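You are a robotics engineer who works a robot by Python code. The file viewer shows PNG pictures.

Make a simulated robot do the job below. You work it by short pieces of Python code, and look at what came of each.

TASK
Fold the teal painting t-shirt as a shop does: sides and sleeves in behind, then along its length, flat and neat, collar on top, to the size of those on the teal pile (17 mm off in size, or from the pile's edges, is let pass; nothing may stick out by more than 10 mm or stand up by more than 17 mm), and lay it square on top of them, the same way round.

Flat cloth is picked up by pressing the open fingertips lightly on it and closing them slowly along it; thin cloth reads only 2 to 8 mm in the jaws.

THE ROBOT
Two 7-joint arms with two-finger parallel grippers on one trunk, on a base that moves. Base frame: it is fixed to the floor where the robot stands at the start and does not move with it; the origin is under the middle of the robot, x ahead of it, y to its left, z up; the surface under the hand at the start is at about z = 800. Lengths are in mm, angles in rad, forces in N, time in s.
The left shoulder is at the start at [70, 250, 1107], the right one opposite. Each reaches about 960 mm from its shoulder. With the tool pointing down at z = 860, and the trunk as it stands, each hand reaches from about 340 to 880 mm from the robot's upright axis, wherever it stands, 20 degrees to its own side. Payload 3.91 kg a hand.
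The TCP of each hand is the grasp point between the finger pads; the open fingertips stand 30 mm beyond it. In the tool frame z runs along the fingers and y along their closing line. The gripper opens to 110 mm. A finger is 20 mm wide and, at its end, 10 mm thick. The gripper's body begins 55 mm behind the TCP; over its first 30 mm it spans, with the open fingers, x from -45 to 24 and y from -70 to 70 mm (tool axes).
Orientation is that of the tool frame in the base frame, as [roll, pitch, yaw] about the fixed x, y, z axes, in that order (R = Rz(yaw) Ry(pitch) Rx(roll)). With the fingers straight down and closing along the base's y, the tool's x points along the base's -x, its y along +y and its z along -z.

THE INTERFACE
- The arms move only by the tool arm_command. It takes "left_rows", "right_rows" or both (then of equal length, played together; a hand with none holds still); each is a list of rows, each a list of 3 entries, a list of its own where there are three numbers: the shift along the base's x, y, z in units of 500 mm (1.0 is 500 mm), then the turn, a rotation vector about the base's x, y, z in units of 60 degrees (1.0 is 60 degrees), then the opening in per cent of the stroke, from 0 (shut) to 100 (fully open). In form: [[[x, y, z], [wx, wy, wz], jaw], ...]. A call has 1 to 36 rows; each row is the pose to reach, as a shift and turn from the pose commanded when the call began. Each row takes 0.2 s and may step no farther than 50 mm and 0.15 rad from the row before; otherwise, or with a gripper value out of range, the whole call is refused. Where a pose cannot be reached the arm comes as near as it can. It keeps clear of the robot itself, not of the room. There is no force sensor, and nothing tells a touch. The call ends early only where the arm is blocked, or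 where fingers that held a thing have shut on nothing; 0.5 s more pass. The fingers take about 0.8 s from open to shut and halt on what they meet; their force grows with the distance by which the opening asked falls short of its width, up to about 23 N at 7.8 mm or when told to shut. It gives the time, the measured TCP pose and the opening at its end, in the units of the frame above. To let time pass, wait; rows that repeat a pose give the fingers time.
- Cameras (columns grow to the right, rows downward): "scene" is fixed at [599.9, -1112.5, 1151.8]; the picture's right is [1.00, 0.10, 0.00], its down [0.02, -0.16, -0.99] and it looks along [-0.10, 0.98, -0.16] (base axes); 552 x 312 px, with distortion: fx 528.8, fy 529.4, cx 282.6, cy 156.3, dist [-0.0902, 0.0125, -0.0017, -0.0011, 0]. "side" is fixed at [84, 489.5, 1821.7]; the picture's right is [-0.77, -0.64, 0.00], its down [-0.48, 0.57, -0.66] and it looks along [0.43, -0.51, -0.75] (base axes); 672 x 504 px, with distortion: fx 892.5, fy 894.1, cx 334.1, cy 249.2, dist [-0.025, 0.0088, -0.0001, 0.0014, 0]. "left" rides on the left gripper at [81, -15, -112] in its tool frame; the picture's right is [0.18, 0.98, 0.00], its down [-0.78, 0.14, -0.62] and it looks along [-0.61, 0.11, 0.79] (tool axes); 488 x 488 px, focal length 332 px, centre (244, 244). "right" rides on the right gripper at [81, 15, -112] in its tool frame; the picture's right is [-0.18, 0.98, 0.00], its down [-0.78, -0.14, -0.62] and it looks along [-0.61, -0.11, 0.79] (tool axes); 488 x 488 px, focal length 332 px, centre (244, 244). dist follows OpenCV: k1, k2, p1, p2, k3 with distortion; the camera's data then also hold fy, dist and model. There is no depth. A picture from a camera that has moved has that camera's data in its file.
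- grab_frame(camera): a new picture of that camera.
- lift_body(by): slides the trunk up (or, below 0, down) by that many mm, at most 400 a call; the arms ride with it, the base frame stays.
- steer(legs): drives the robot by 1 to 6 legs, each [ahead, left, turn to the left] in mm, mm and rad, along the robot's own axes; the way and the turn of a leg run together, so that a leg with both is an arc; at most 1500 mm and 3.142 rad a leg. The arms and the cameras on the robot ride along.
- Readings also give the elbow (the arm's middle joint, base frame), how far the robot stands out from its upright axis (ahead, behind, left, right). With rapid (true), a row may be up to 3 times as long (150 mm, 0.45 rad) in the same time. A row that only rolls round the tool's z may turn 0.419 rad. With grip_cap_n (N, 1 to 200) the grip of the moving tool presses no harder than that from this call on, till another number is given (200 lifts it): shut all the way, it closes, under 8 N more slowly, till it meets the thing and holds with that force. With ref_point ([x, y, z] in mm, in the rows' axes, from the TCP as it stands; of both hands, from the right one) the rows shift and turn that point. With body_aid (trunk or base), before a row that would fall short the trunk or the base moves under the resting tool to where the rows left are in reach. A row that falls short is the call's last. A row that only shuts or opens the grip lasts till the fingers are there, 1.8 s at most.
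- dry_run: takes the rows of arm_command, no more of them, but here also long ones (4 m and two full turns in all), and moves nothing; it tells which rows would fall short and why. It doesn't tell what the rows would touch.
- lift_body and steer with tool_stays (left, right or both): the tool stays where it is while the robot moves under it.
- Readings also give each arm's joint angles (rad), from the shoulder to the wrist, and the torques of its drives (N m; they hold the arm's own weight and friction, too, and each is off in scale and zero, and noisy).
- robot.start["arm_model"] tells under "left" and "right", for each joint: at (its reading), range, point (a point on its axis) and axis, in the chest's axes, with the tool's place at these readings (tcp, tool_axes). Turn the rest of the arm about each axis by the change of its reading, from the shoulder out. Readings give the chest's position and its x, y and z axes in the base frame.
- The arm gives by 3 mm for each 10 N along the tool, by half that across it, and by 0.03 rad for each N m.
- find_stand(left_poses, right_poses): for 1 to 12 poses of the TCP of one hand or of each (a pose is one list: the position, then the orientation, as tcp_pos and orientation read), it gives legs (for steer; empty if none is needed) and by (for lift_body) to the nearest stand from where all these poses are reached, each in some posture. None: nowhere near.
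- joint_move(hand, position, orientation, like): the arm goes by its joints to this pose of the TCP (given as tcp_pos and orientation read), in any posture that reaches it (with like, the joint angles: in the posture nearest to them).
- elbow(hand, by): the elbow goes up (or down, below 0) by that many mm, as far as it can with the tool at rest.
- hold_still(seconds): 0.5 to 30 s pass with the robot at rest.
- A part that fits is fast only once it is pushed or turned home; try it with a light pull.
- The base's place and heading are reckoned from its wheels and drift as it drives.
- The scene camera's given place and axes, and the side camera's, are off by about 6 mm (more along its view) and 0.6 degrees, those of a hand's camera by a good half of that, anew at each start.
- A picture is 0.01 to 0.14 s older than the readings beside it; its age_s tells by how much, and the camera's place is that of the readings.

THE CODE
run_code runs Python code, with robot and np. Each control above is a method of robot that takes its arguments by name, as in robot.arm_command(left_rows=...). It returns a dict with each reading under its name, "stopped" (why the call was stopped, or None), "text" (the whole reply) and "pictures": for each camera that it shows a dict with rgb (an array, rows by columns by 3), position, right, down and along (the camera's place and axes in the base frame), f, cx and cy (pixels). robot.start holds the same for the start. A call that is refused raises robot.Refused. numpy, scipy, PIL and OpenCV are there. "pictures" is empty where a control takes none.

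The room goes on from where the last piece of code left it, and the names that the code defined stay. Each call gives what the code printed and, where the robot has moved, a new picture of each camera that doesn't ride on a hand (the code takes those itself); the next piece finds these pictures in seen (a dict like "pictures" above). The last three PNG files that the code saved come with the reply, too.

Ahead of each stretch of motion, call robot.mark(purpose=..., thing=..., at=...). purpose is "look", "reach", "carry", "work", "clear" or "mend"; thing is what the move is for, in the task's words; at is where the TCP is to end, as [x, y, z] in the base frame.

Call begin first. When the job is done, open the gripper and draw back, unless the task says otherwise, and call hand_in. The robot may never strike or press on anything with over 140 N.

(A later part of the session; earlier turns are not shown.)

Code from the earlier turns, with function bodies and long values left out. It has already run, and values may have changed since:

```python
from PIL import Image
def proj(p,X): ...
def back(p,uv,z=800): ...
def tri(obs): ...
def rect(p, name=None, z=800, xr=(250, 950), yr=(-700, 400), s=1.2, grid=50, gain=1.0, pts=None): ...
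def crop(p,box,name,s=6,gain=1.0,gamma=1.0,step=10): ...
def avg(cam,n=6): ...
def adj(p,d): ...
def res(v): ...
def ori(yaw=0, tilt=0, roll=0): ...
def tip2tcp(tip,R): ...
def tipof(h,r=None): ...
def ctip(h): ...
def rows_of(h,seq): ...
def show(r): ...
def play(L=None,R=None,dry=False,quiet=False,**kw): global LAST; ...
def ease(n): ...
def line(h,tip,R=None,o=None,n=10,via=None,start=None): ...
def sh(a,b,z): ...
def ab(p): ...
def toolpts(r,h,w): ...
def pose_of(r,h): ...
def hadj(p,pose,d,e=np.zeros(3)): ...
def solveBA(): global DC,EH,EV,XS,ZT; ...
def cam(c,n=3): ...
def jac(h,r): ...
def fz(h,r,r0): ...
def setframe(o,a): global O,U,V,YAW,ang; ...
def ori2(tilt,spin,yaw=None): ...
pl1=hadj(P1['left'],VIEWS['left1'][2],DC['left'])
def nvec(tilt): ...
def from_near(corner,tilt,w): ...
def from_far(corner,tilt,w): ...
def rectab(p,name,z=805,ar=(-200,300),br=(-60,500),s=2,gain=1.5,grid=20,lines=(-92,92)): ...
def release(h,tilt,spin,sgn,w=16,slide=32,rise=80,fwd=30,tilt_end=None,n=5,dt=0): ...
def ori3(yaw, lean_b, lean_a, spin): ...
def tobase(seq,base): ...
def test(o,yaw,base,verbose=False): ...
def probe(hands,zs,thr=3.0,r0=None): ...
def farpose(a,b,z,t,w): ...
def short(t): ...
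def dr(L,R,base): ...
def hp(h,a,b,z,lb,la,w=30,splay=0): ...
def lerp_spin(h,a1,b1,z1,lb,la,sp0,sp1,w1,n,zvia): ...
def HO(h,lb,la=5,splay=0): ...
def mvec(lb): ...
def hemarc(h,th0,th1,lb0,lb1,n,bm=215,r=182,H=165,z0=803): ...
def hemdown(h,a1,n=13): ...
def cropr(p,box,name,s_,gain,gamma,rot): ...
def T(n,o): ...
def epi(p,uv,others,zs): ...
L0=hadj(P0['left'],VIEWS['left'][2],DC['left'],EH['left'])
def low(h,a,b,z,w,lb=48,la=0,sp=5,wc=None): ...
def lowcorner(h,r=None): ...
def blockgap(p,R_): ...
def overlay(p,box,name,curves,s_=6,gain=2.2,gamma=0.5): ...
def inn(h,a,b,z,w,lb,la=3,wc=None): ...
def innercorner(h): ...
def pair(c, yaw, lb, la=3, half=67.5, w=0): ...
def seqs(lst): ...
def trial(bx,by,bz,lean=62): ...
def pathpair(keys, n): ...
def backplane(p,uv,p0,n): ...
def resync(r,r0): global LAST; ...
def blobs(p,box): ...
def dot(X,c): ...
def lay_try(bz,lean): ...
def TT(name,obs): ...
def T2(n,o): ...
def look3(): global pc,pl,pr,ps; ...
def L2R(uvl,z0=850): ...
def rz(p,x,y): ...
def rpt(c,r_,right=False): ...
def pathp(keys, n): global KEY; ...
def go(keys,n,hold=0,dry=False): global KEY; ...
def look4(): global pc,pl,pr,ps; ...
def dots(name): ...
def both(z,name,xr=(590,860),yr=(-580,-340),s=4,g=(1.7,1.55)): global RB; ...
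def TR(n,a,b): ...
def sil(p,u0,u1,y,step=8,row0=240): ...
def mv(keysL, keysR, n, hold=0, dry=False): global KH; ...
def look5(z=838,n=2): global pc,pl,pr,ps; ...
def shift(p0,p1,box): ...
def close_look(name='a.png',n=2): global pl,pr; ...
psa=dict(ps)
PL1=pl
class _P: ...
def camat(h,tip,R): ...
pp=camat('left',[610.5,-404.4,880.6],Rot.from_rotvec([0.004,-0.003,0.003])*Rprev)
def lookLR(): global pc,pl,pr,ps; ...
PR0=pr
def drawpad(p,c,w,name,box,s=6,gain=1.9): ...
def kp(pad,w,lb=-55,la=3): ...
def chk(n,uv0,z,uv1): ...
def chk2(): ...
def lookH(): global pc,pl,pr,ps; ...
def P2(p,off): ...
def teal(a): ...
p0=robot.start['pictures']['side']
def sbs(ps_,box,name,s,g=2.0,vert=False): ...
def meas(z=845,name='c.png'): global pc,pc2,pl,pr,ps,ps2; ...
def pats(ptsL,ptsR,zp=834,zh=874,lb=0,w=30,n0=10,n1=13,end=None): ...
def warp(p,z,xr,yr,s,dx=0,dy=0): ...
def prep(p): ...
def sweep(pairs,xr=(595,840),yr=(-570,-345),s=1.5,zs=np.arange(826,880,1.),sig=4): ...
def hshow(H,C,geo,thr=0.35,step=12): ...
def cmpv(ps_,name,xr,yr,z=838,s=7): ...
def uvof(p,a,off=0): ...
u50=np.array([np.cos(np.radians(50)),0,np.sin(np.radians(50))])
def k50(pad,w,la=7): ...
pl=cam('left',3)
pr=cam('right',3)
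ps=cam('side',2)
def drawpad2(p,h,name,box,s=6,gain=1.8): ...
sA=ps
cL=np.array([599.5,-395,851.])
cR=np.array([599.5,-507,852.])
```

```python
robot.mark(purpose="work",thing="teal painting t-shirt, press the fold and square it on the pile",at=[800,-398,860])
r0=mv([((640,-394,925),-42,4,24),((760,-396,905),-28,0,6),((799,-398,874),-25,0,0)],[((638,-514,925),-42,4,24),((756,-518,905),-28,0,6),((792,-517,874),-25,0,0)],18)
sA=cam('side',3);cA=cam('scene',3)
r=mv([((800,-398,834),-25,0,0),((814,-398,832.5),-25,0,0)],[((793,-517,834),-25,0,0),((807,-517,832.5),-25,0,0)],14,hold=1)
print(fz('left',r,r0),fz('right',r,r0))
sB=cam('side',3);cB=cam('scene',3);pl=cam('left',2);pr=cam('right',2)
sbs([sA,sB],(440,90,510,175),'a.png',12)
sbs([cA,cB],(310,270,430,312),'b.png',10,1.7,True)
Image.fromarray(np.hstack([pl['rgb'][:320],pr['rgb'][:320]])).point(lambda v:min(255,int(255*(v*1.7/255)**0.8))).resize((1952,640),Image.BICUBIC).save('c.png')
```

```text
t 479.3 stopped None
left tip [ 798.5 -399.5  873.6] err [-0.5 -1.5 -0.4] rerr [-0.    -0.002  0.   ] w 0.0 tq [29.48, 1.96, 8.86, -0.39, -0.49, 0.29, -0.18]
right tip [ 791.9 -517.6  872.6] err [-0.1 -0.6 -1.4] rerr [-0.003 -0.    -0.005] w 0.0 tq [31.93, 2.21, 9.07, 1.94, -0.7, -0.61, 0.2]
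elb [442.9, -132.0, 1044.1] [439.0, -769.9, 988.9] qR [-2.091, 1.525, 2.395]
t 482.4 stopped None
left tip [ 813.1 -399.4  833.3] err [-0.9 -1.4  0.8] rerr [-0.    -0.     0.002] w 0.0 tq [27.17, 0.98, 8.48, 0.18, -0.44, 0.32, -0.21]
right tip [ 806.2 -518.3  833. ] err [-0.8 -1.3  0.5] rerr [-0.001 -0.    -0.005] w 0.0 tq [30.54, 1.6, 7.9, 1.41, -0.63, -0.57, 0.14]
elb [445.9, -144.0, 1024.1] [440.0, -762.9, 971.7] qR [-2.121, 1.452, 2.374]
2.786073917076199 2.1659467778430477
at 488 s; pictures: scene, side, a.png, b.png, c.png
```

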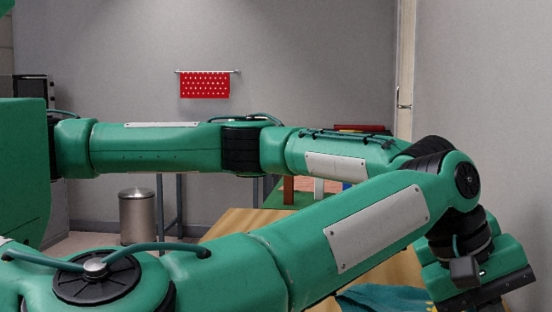

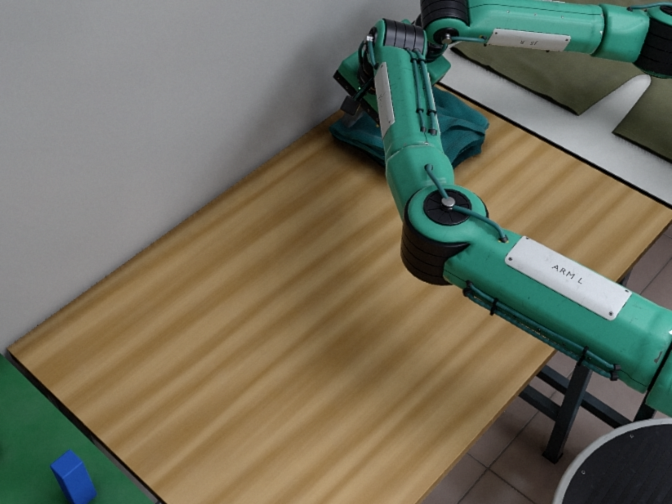

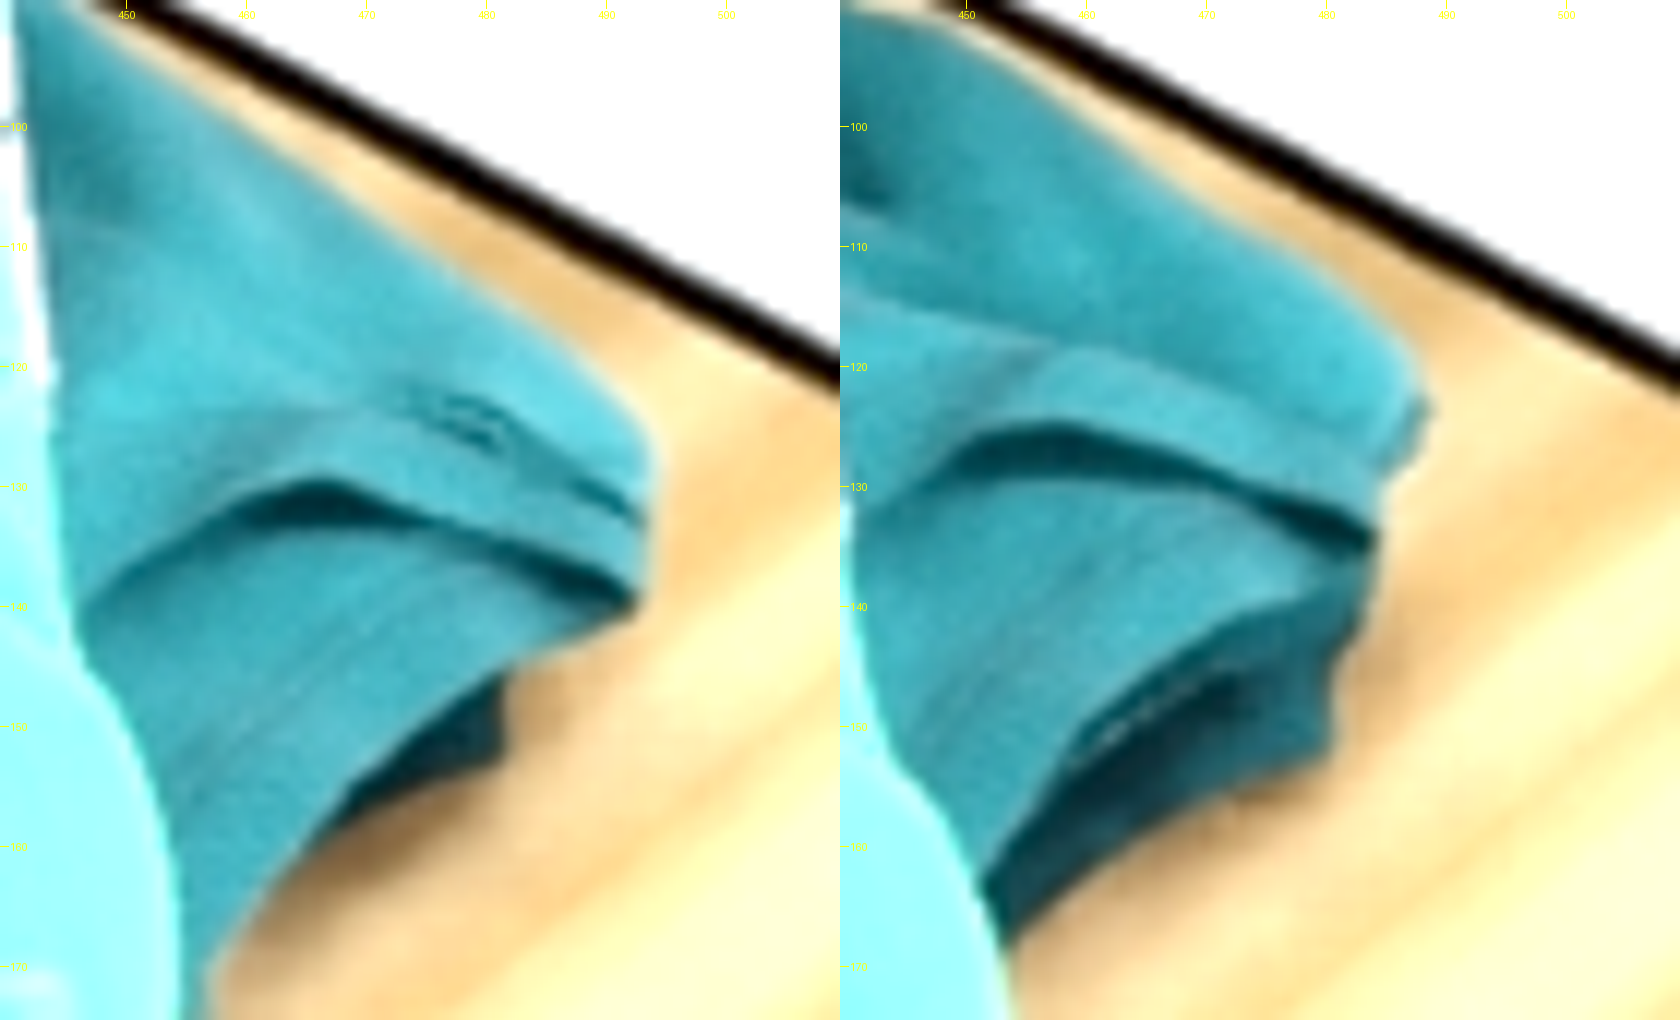

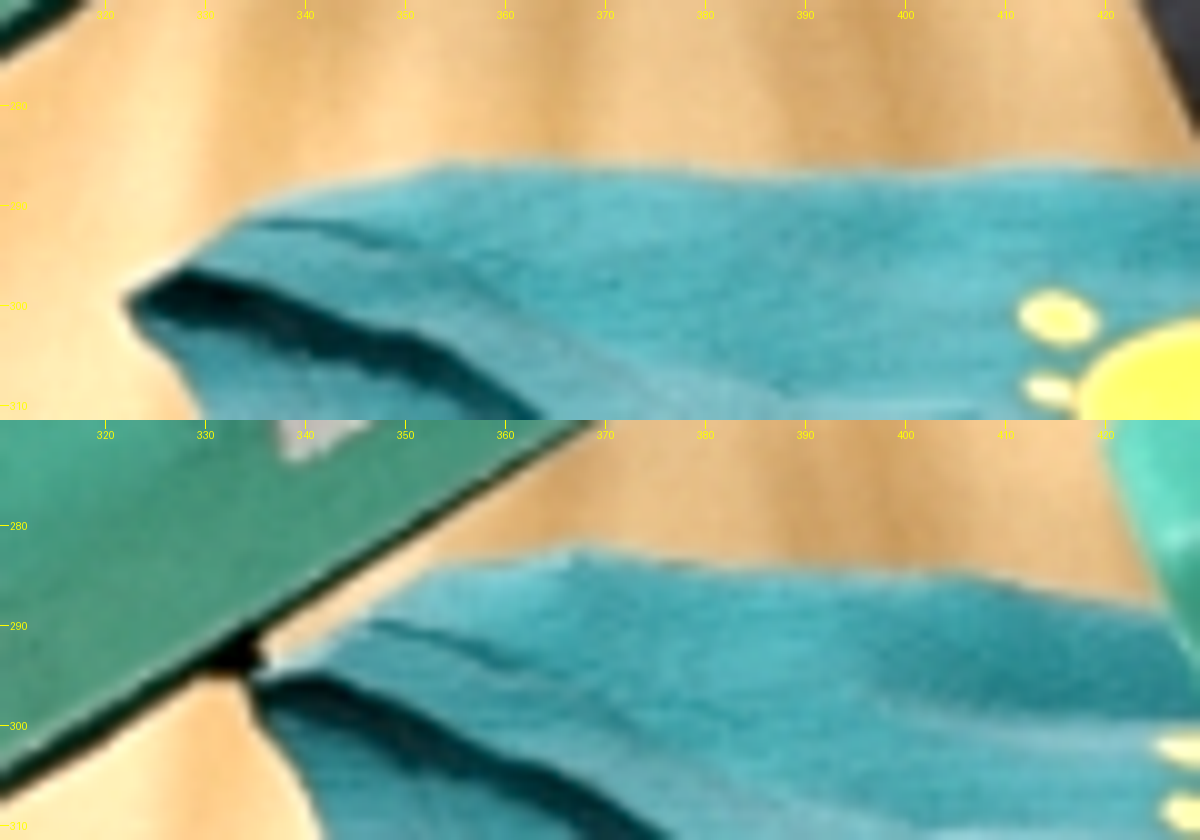

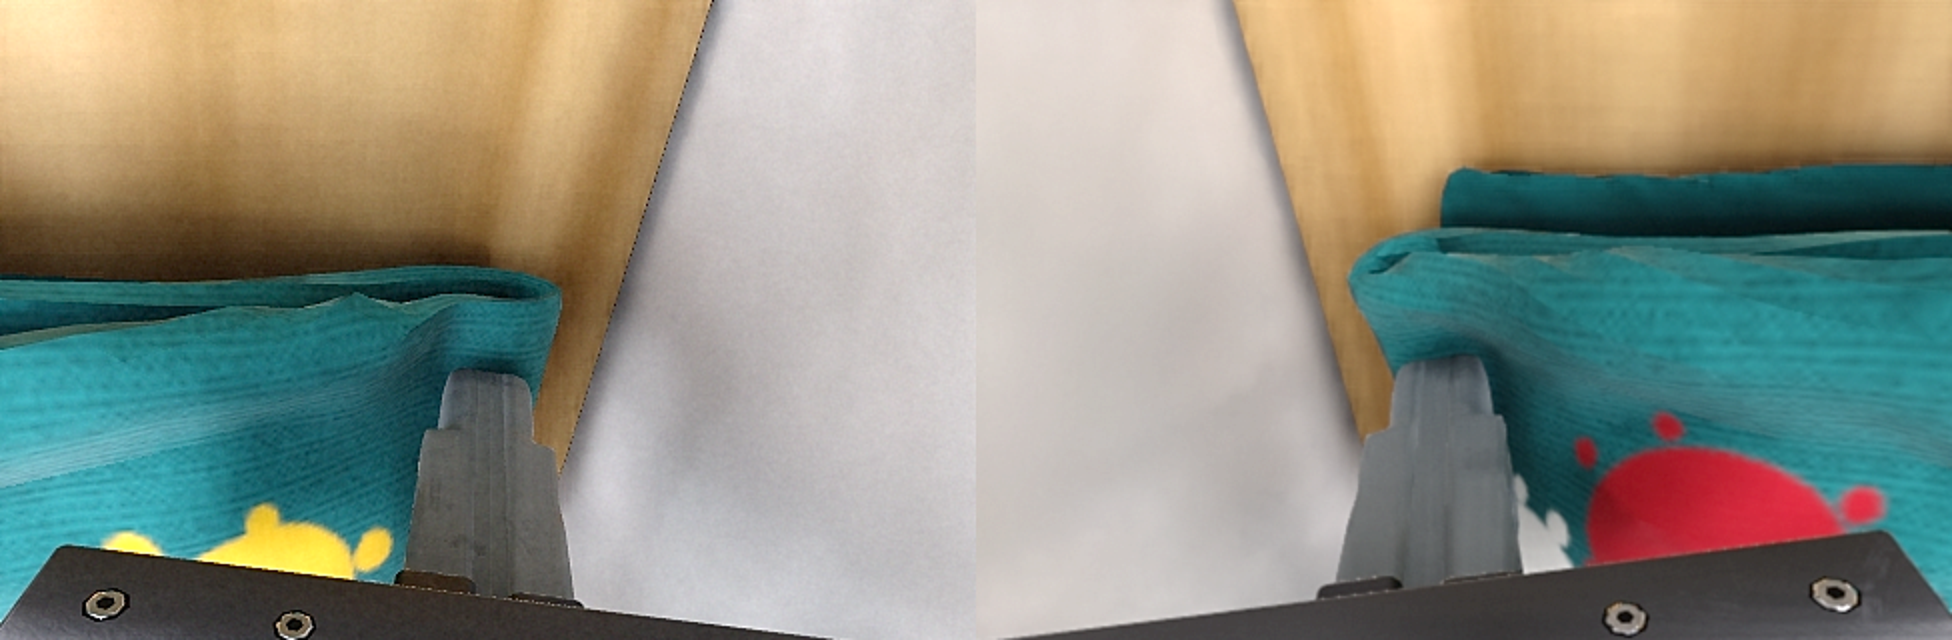

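```python
r=mv([((820.5,-398,832),-25,0,0)],[((815,-517,832),-25,0,0)],5,hold=1)
robot.mark(purpose="work",thing="teal painting t-shirt, pat the sides flat",at=[712,-384,950])
r=mv([((818,-398,866),-25,0,0),((770,-390,910),-16,0,14),((708,-384,925),-10,0,30)],[((812,-517,866),-25,0,0),((768,-524,910),-16,0,14),((705,-528,925),-10,0,30)],16,hold=3)
meas()
crop(ps,(300,40,510,200),'a.png',6,1.8,0.8)
```

```text
t 489.8 stopped None
left tip [ 820.  -399.8  832.8] err [-0.5 -1.8  0.8] rerr [-0.    -0.002  0.002] w 0.0 tq [28.0, 0.57, 7.96, -0.12, -0.33, 0.33, -0.13]
right tip [ 813.9 -518.3  832. ] err [-1.1 -1.3 -0. ] rerr [-0.001  0.002 -0.005] w 0.0 tq [31.24, 1.46, 7.77, 1.54, -0.58, -0.57, 0.12]
elb [446.1, -151.0, 1023.0] [440.9, -756.0, 973.1] qR [-2.119, 1.44, 2.351]
t 494.4 stopped None
left tip [ 707.7 -385.5  924.4] err [-0.3 -1.5 -0.6] rerr [ 0.001 -0.002  0.   ] w 30.0 tq [27.38, 2.16, 9.93, -0.4, -0.22, 0.05, -0.18]
right tip [ 704.5 -529.2  924.6] err [-0.5 -1.2 -0.4] rerr [-0.002 -0.003 -0.004] w 30.0 tq [31.13, 1.14, 9.19, 1.03, -0.44, -0.33, 0.12]
elb [435.9, -102.0, 1072.9] [435.0, -790.1, 1011.0] qR [-1.864, 1.838, 2.456]
[(609, 840.8), (620, 850.3), (631, 856.6), (642, 858.5), (653, 860.3), (664, 859.2), (676, 858.0), (687, 859.9), (698, 860.2), (709, 857.5), (720, 860.8), (731, 861.1), (742, 859.9), (753, 858.6), (764, 857.4), (776, 854.7), (787, 853.5), (798, 850.8), (809, 849.5), (821, 845.3), (833, 832.0)]
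at 494 s; pictures: scene, side, c.png, b.png, a.png
```

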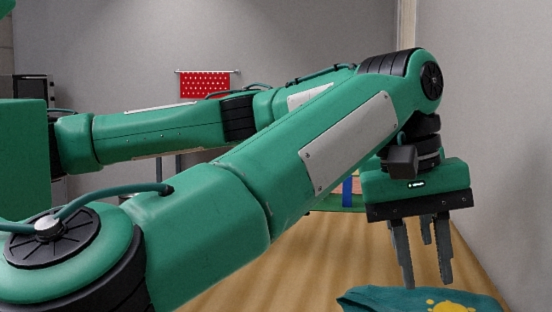

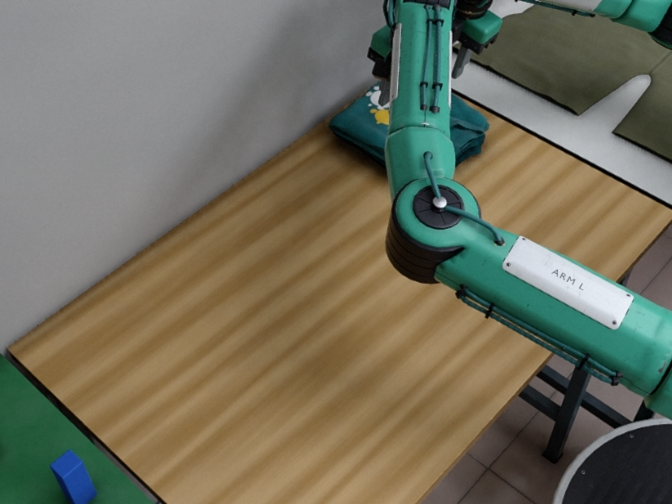

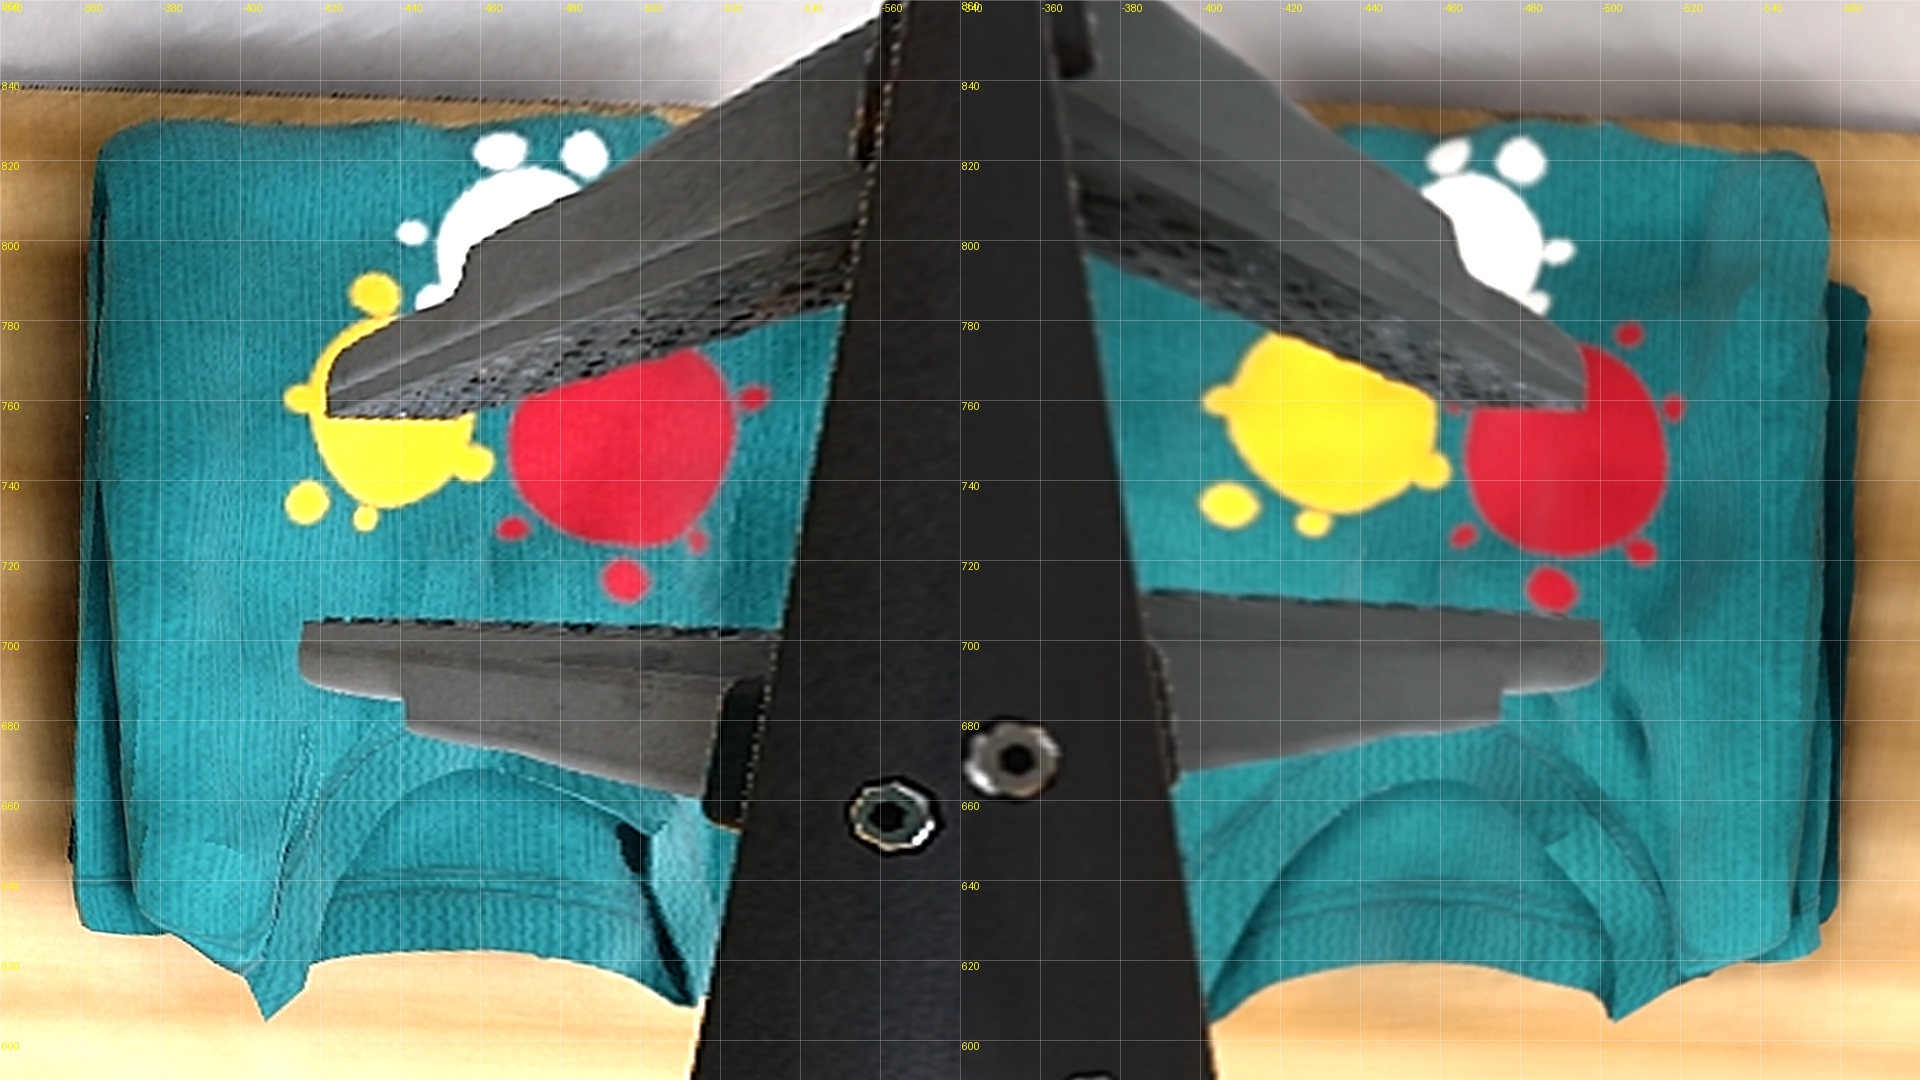

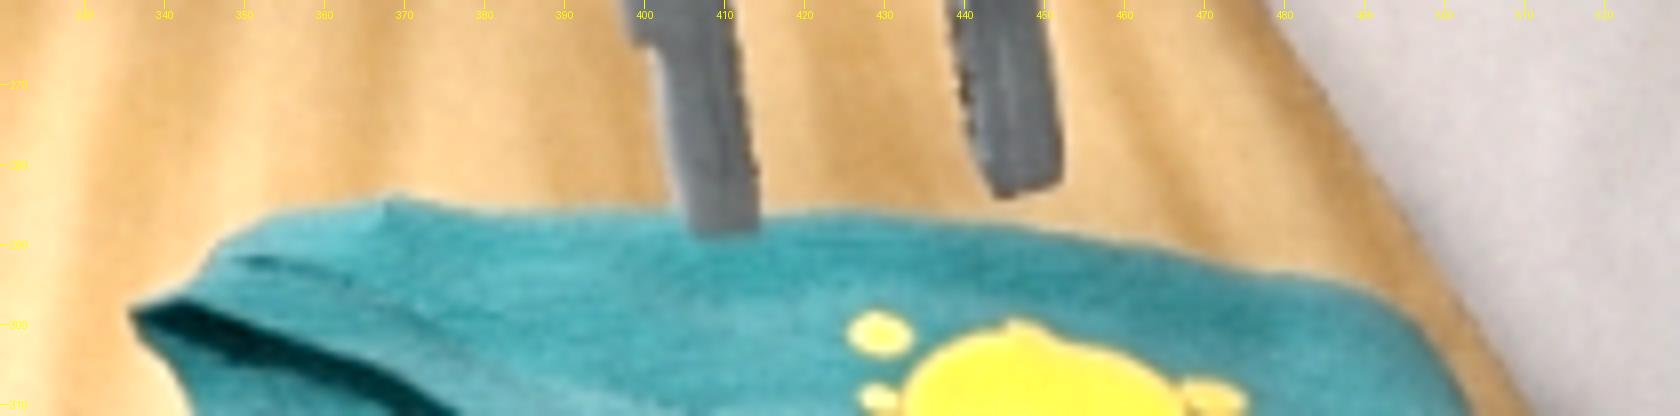

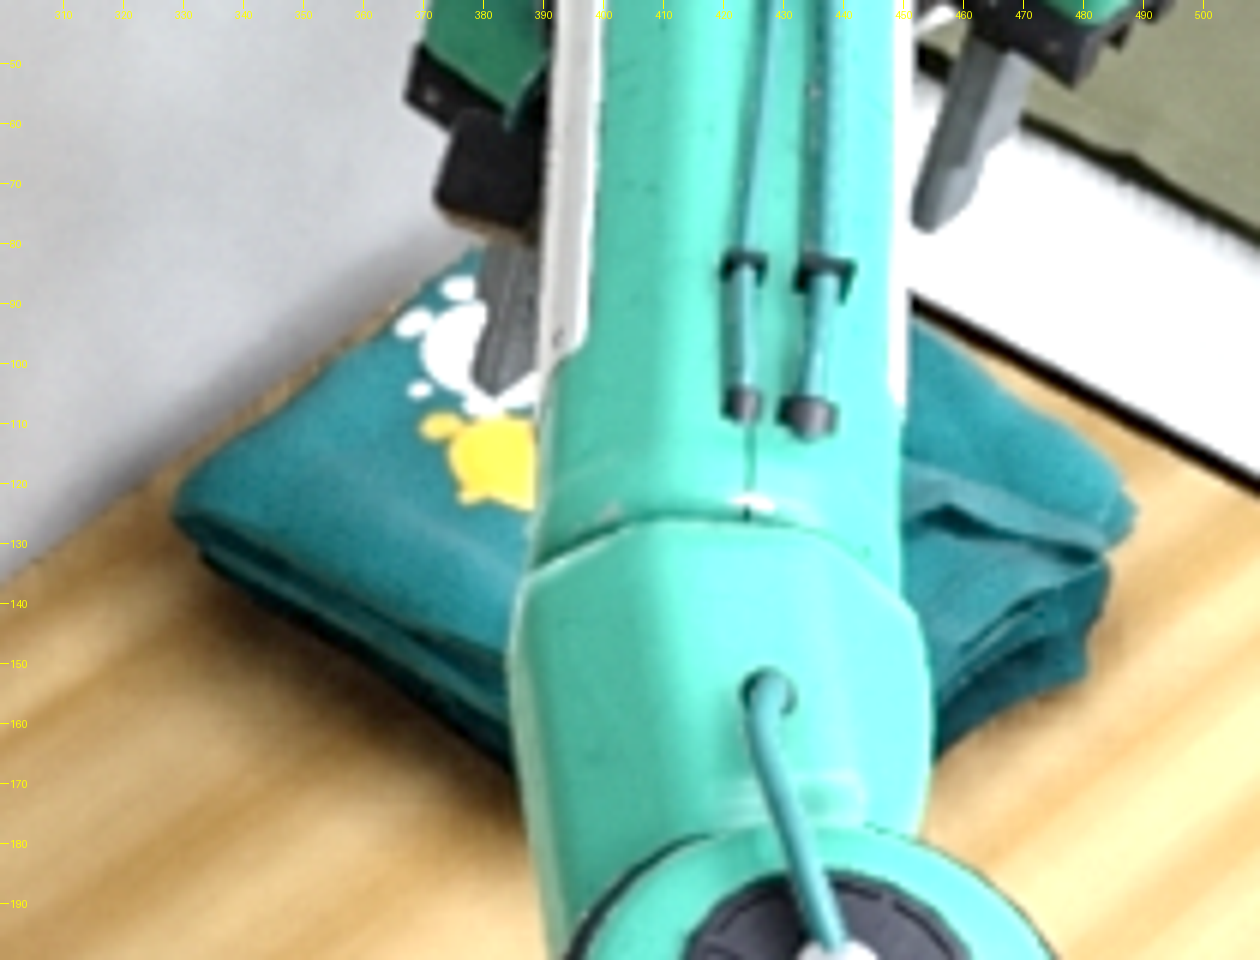

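```python
sbs([p0,psa],(310,55,500,200),'a.png',5,1.9)
ims=[Image.fromarray(v['rgb']).point(lambda q:min(255,int(255*(q*1.6/255)**0.85))) for v in (L0,pl1,pp,PL1,PR0)]
W=Image.new('RGB',(488*3,976))
for i,im in enumerate(ims):W.paste(im,(488*(i%3),488*(i//3)))
W.save('b.png')
import glob; print(sorted(glob.glob('*'))[:60])
```

```text
['a.png', 'b.png', 'c.png', 'd.png', 'left.png', 'now.json', 'pics', 'printed.txt', 'right.png', 'side.png']
at 494 s; pictures: a.png, b.png
```

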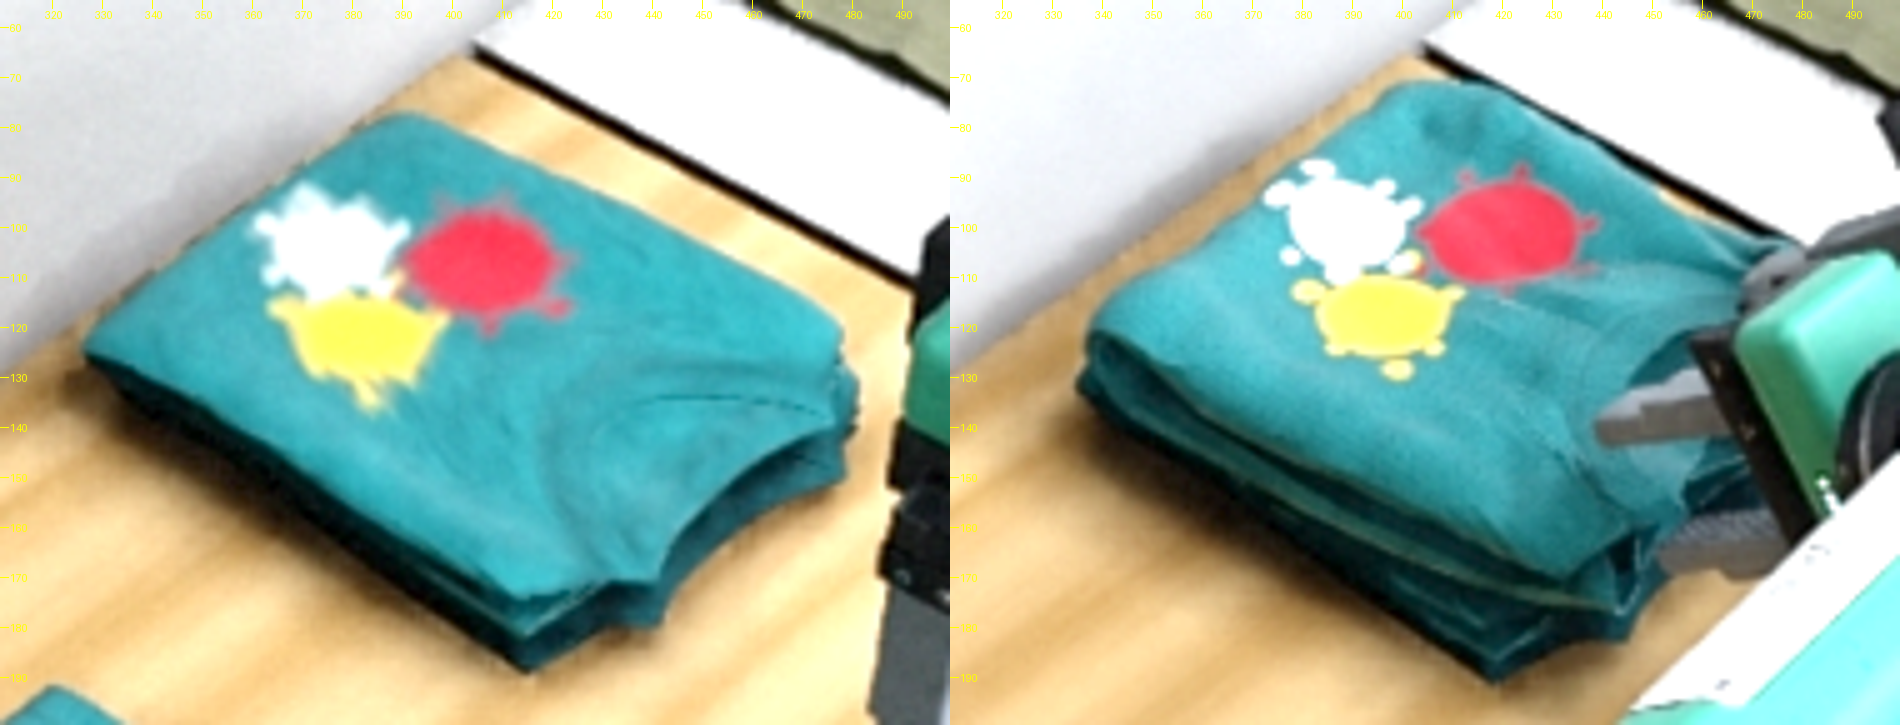

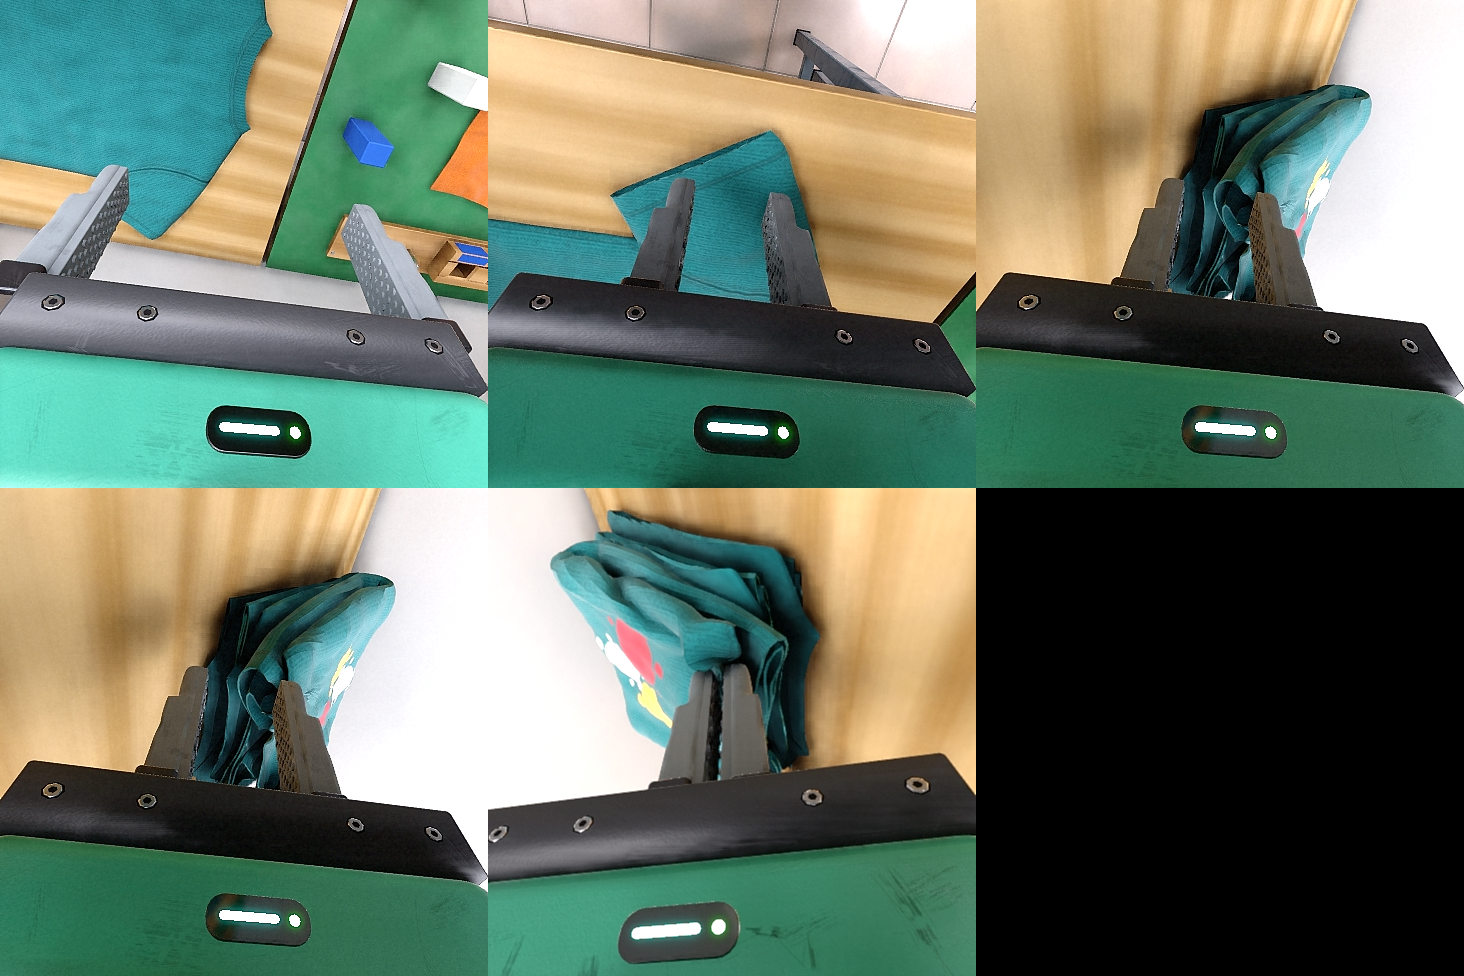

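```python
def uu(l):return np.array([np.cos(np.radians(l)),0,np.sin(np.radians(l))])
def kl(pad,w,l=62,la=3):return (np.array(pad,float)+w/2*uu(l),-l,la,w)
robot.mark(purpose="mend",thing="teal pile, top shirt's collar edge",at=[585,-408,876])
r0=mv([((640,-395,935),-35,2,45),kl((592,-408,862),56),kl((598,-408,838),56)],[((745,-495,910),-14,0,12),((776,-476,872),-18,0,0),((777,-475,833),-18,0,0)],22,hold=1)
pl=cam('left',3);ps=cam('side',3)
sbs([pl],(120,70,320,290),'a.png',6,2.0)
sbs([ps],(400,110,500,200),'b.png',10,2.2)
for X in ((619,-405,823),(625,-408,832),(604,-405,846),(609,-405,809)):print(X,np.round(proj(pl,np.array(X,float)),1))
```

```text
t 499.2 stopped None
left tip [ 610.3 -408.7  862.4] err [-0.9 -0.7 -0.3] rerr [ 0.002 -0.003 -0.001] w 55.9 tq [21.65, 0.43, 10.38, 1.12, -0.85, -0.1, -0.17]
right tip [ 776.7 -475.4  833.1] err [-0.3 -0.4  0.1] rerr [ 0.003  0.004 -0.009] w 0.0 tq [30.44, 1.37, 7.65, 2.19, -0.45, -0.42, 0.18]
elb [420.2, -28.1, 1023.0] [445.9, -731.0, 976.1] qR [-2.042, 1.56, 2.403]
(619, -405, 823) [186.9 162.9]
(625, -408, 832) [206.3 169.8]
(604, -405, 846) [207.2 190.5]
(609, -405, 809) [154.3 159.9]
at 499 s; pictures: scene, side, a.png, b.png
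```

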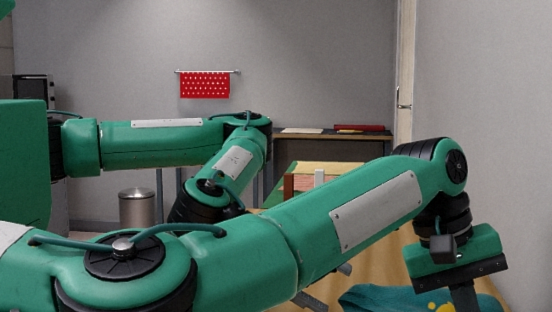

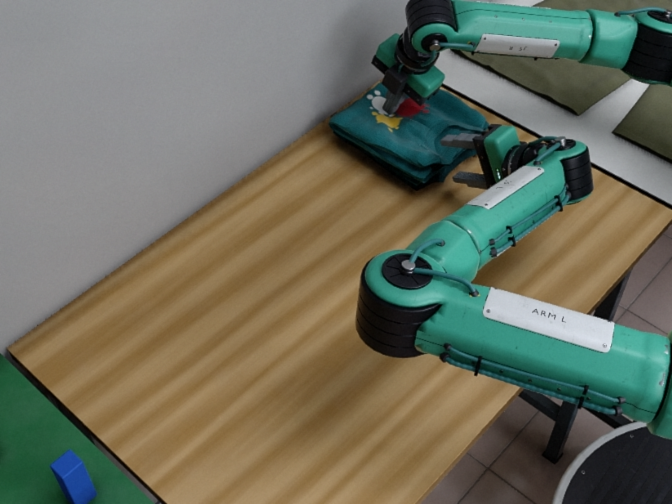

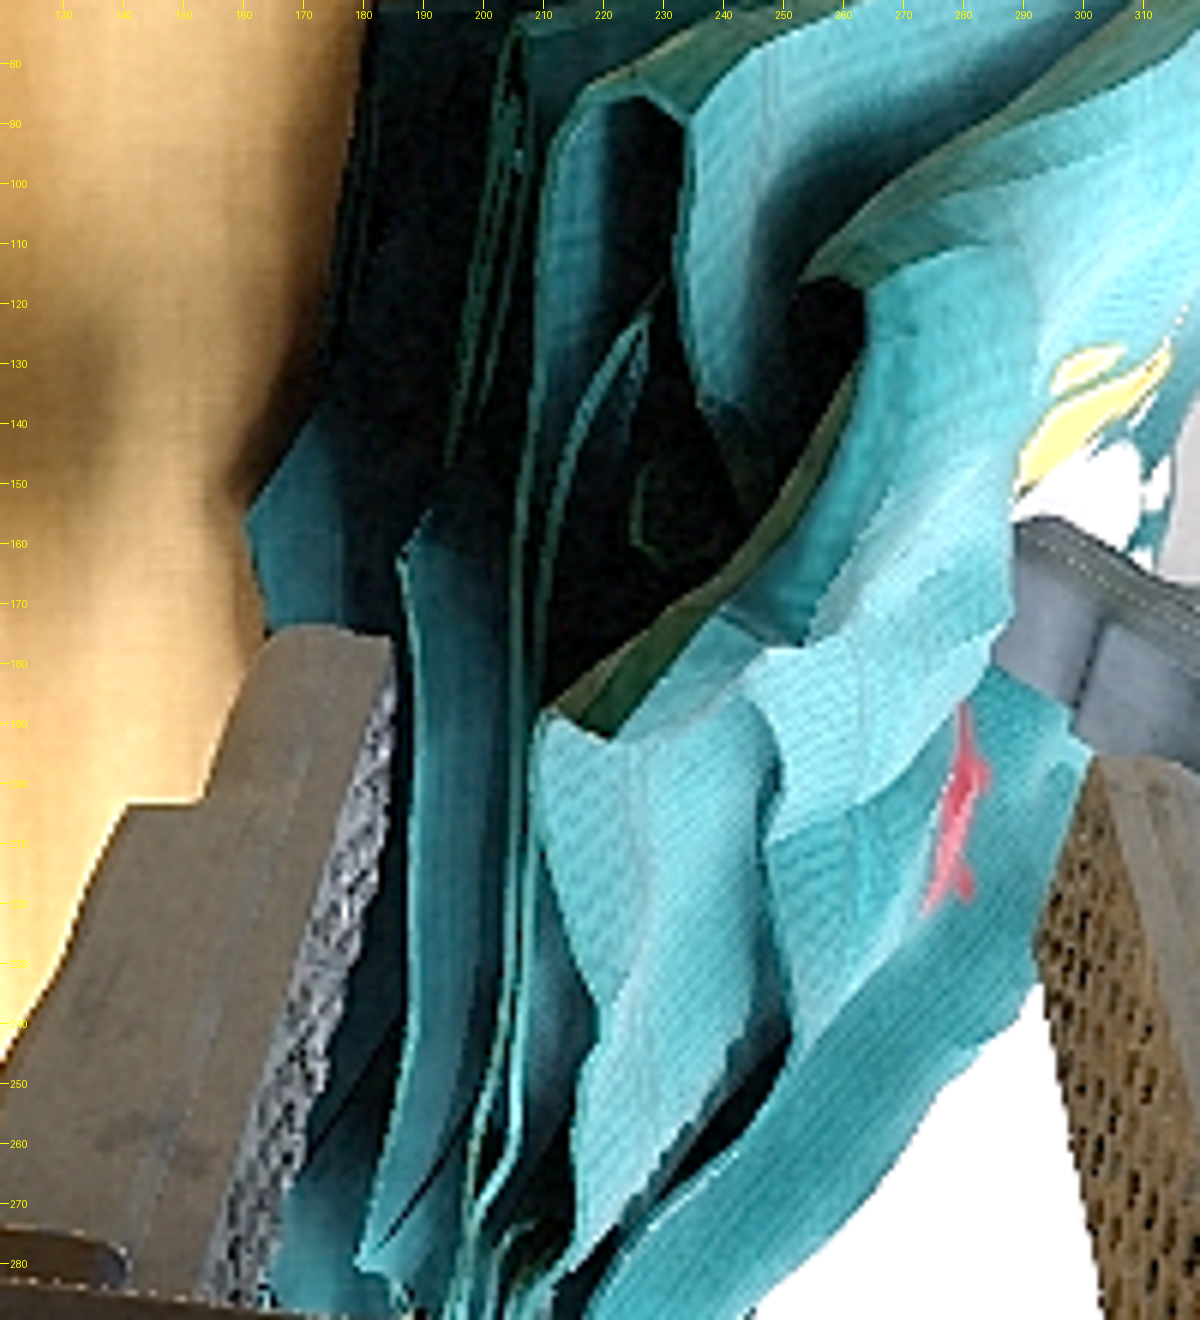

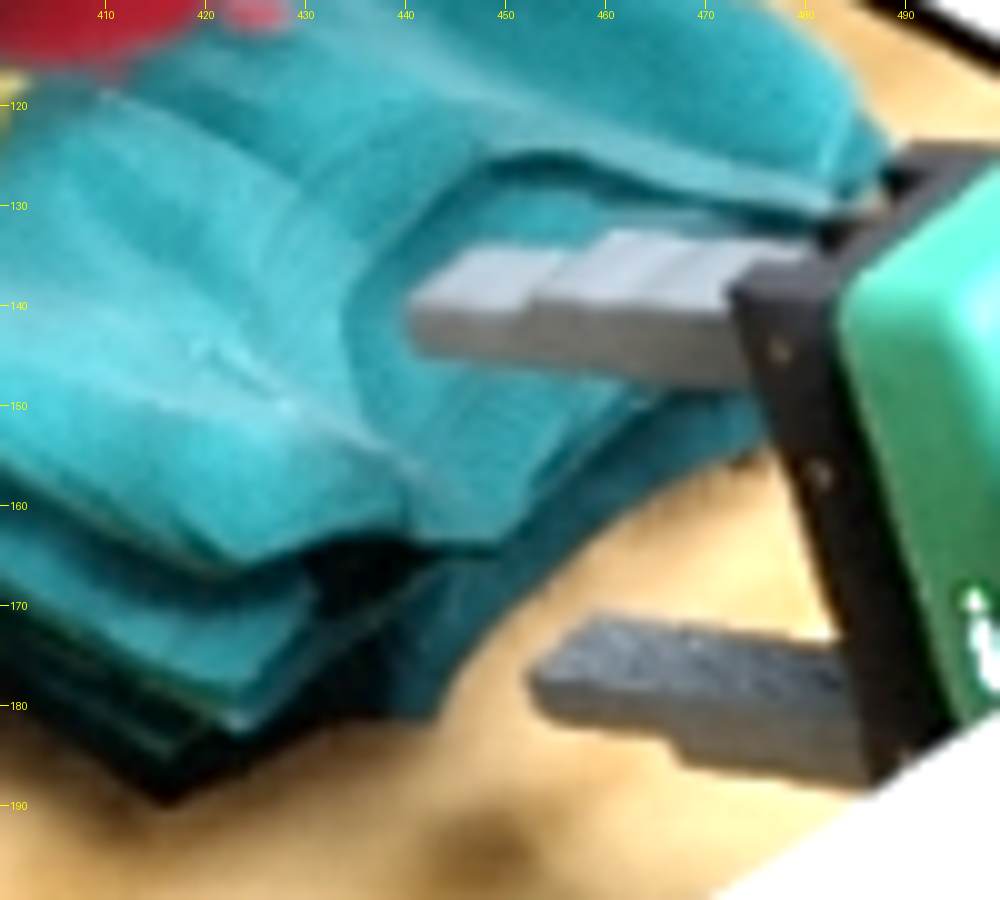

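```python
lA=pl;sA=ps
r=mv([kl((606,-407,840.5),56),kl((621,-407,832.8),56),kl((632.5,-407,829),56),kl((632,-407,823),56)],None,12)
lB=cam('left',2);print(fz('left',r,r0))
r=mv([kl((623,-407,822.5),56)],None,5,hold=1)
pl=cam('left',2);ps=cam('side',3);print(fz('left',r,r0))
sbs([lB,pl],(130,50,290,290),'a.png',5,2.4)
sbs([sA,ps],(400,130,480,200),'b.png',11,2.6)
for p in (lB,pl):print([np.round(proj(p,np.array(X,float)),1).tolist() for X in ((619,-405,823),(616,-514,823),back(lA,(206,73),818),back(lA,(217,85),832))])
```

```text
t 502.0 stopped None
left tip [ 644.7 -407.9  847.8] err [-0.5 -0.9  0.1] rerr [ 0.002 -0.003 -0.001] w 55.5 tq [21.65, 1.52, 9.46, 0.34, -0.83, 0.1, -0.22]
right tip [ 776.7 -475.5  833.1] err [-0.3 -0.5  0.1] rerr [ 0.003  0.004 -0.009] w 0.0 tq [30.77, 0.75, 7.85, 1.77, -0.42, -0.42, 0.14]
elb [419.9, -30.2, 1014.9] [445.9, -731.0, 977.2] qR [-2.042, 1.559, 2.403]
0.733830506455546
t 503.4 stopped None
left tip [ 635.4 -407.8  846.7] err [-0.8 -0.8 -0.5] rerr [ 0.002 -0.003 -0.001] w 55.9 tq [22.14, 0.55, 10.28, 0.4, -0.88, -0.08, -0.22]
right tip [ 776.8 -475.4  833.1] err [-0.2 -0.4  0.1] rerr [ 0.003  0.004 -0.009] w 0.0 tq [30.8, 1.61, 7.83, 2.04, -0.41, -0.39, 0.16]
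elb [420.1, -29.2, 1014.0] [445.9, -731.0, 977.2] qR [-2.042, 1.56, 2.403]
-0.4518082889731866
[[169.2, 201.8], [163.2, 336.8], [190.6, 97.5], [202.5, 114.5]]
[[182.6, 194.5], [172.6, 327.9], [204.1, 94.2], [216.7, 110.1]]
at 503 s; pictures: scene, side, a.png, b.png
```

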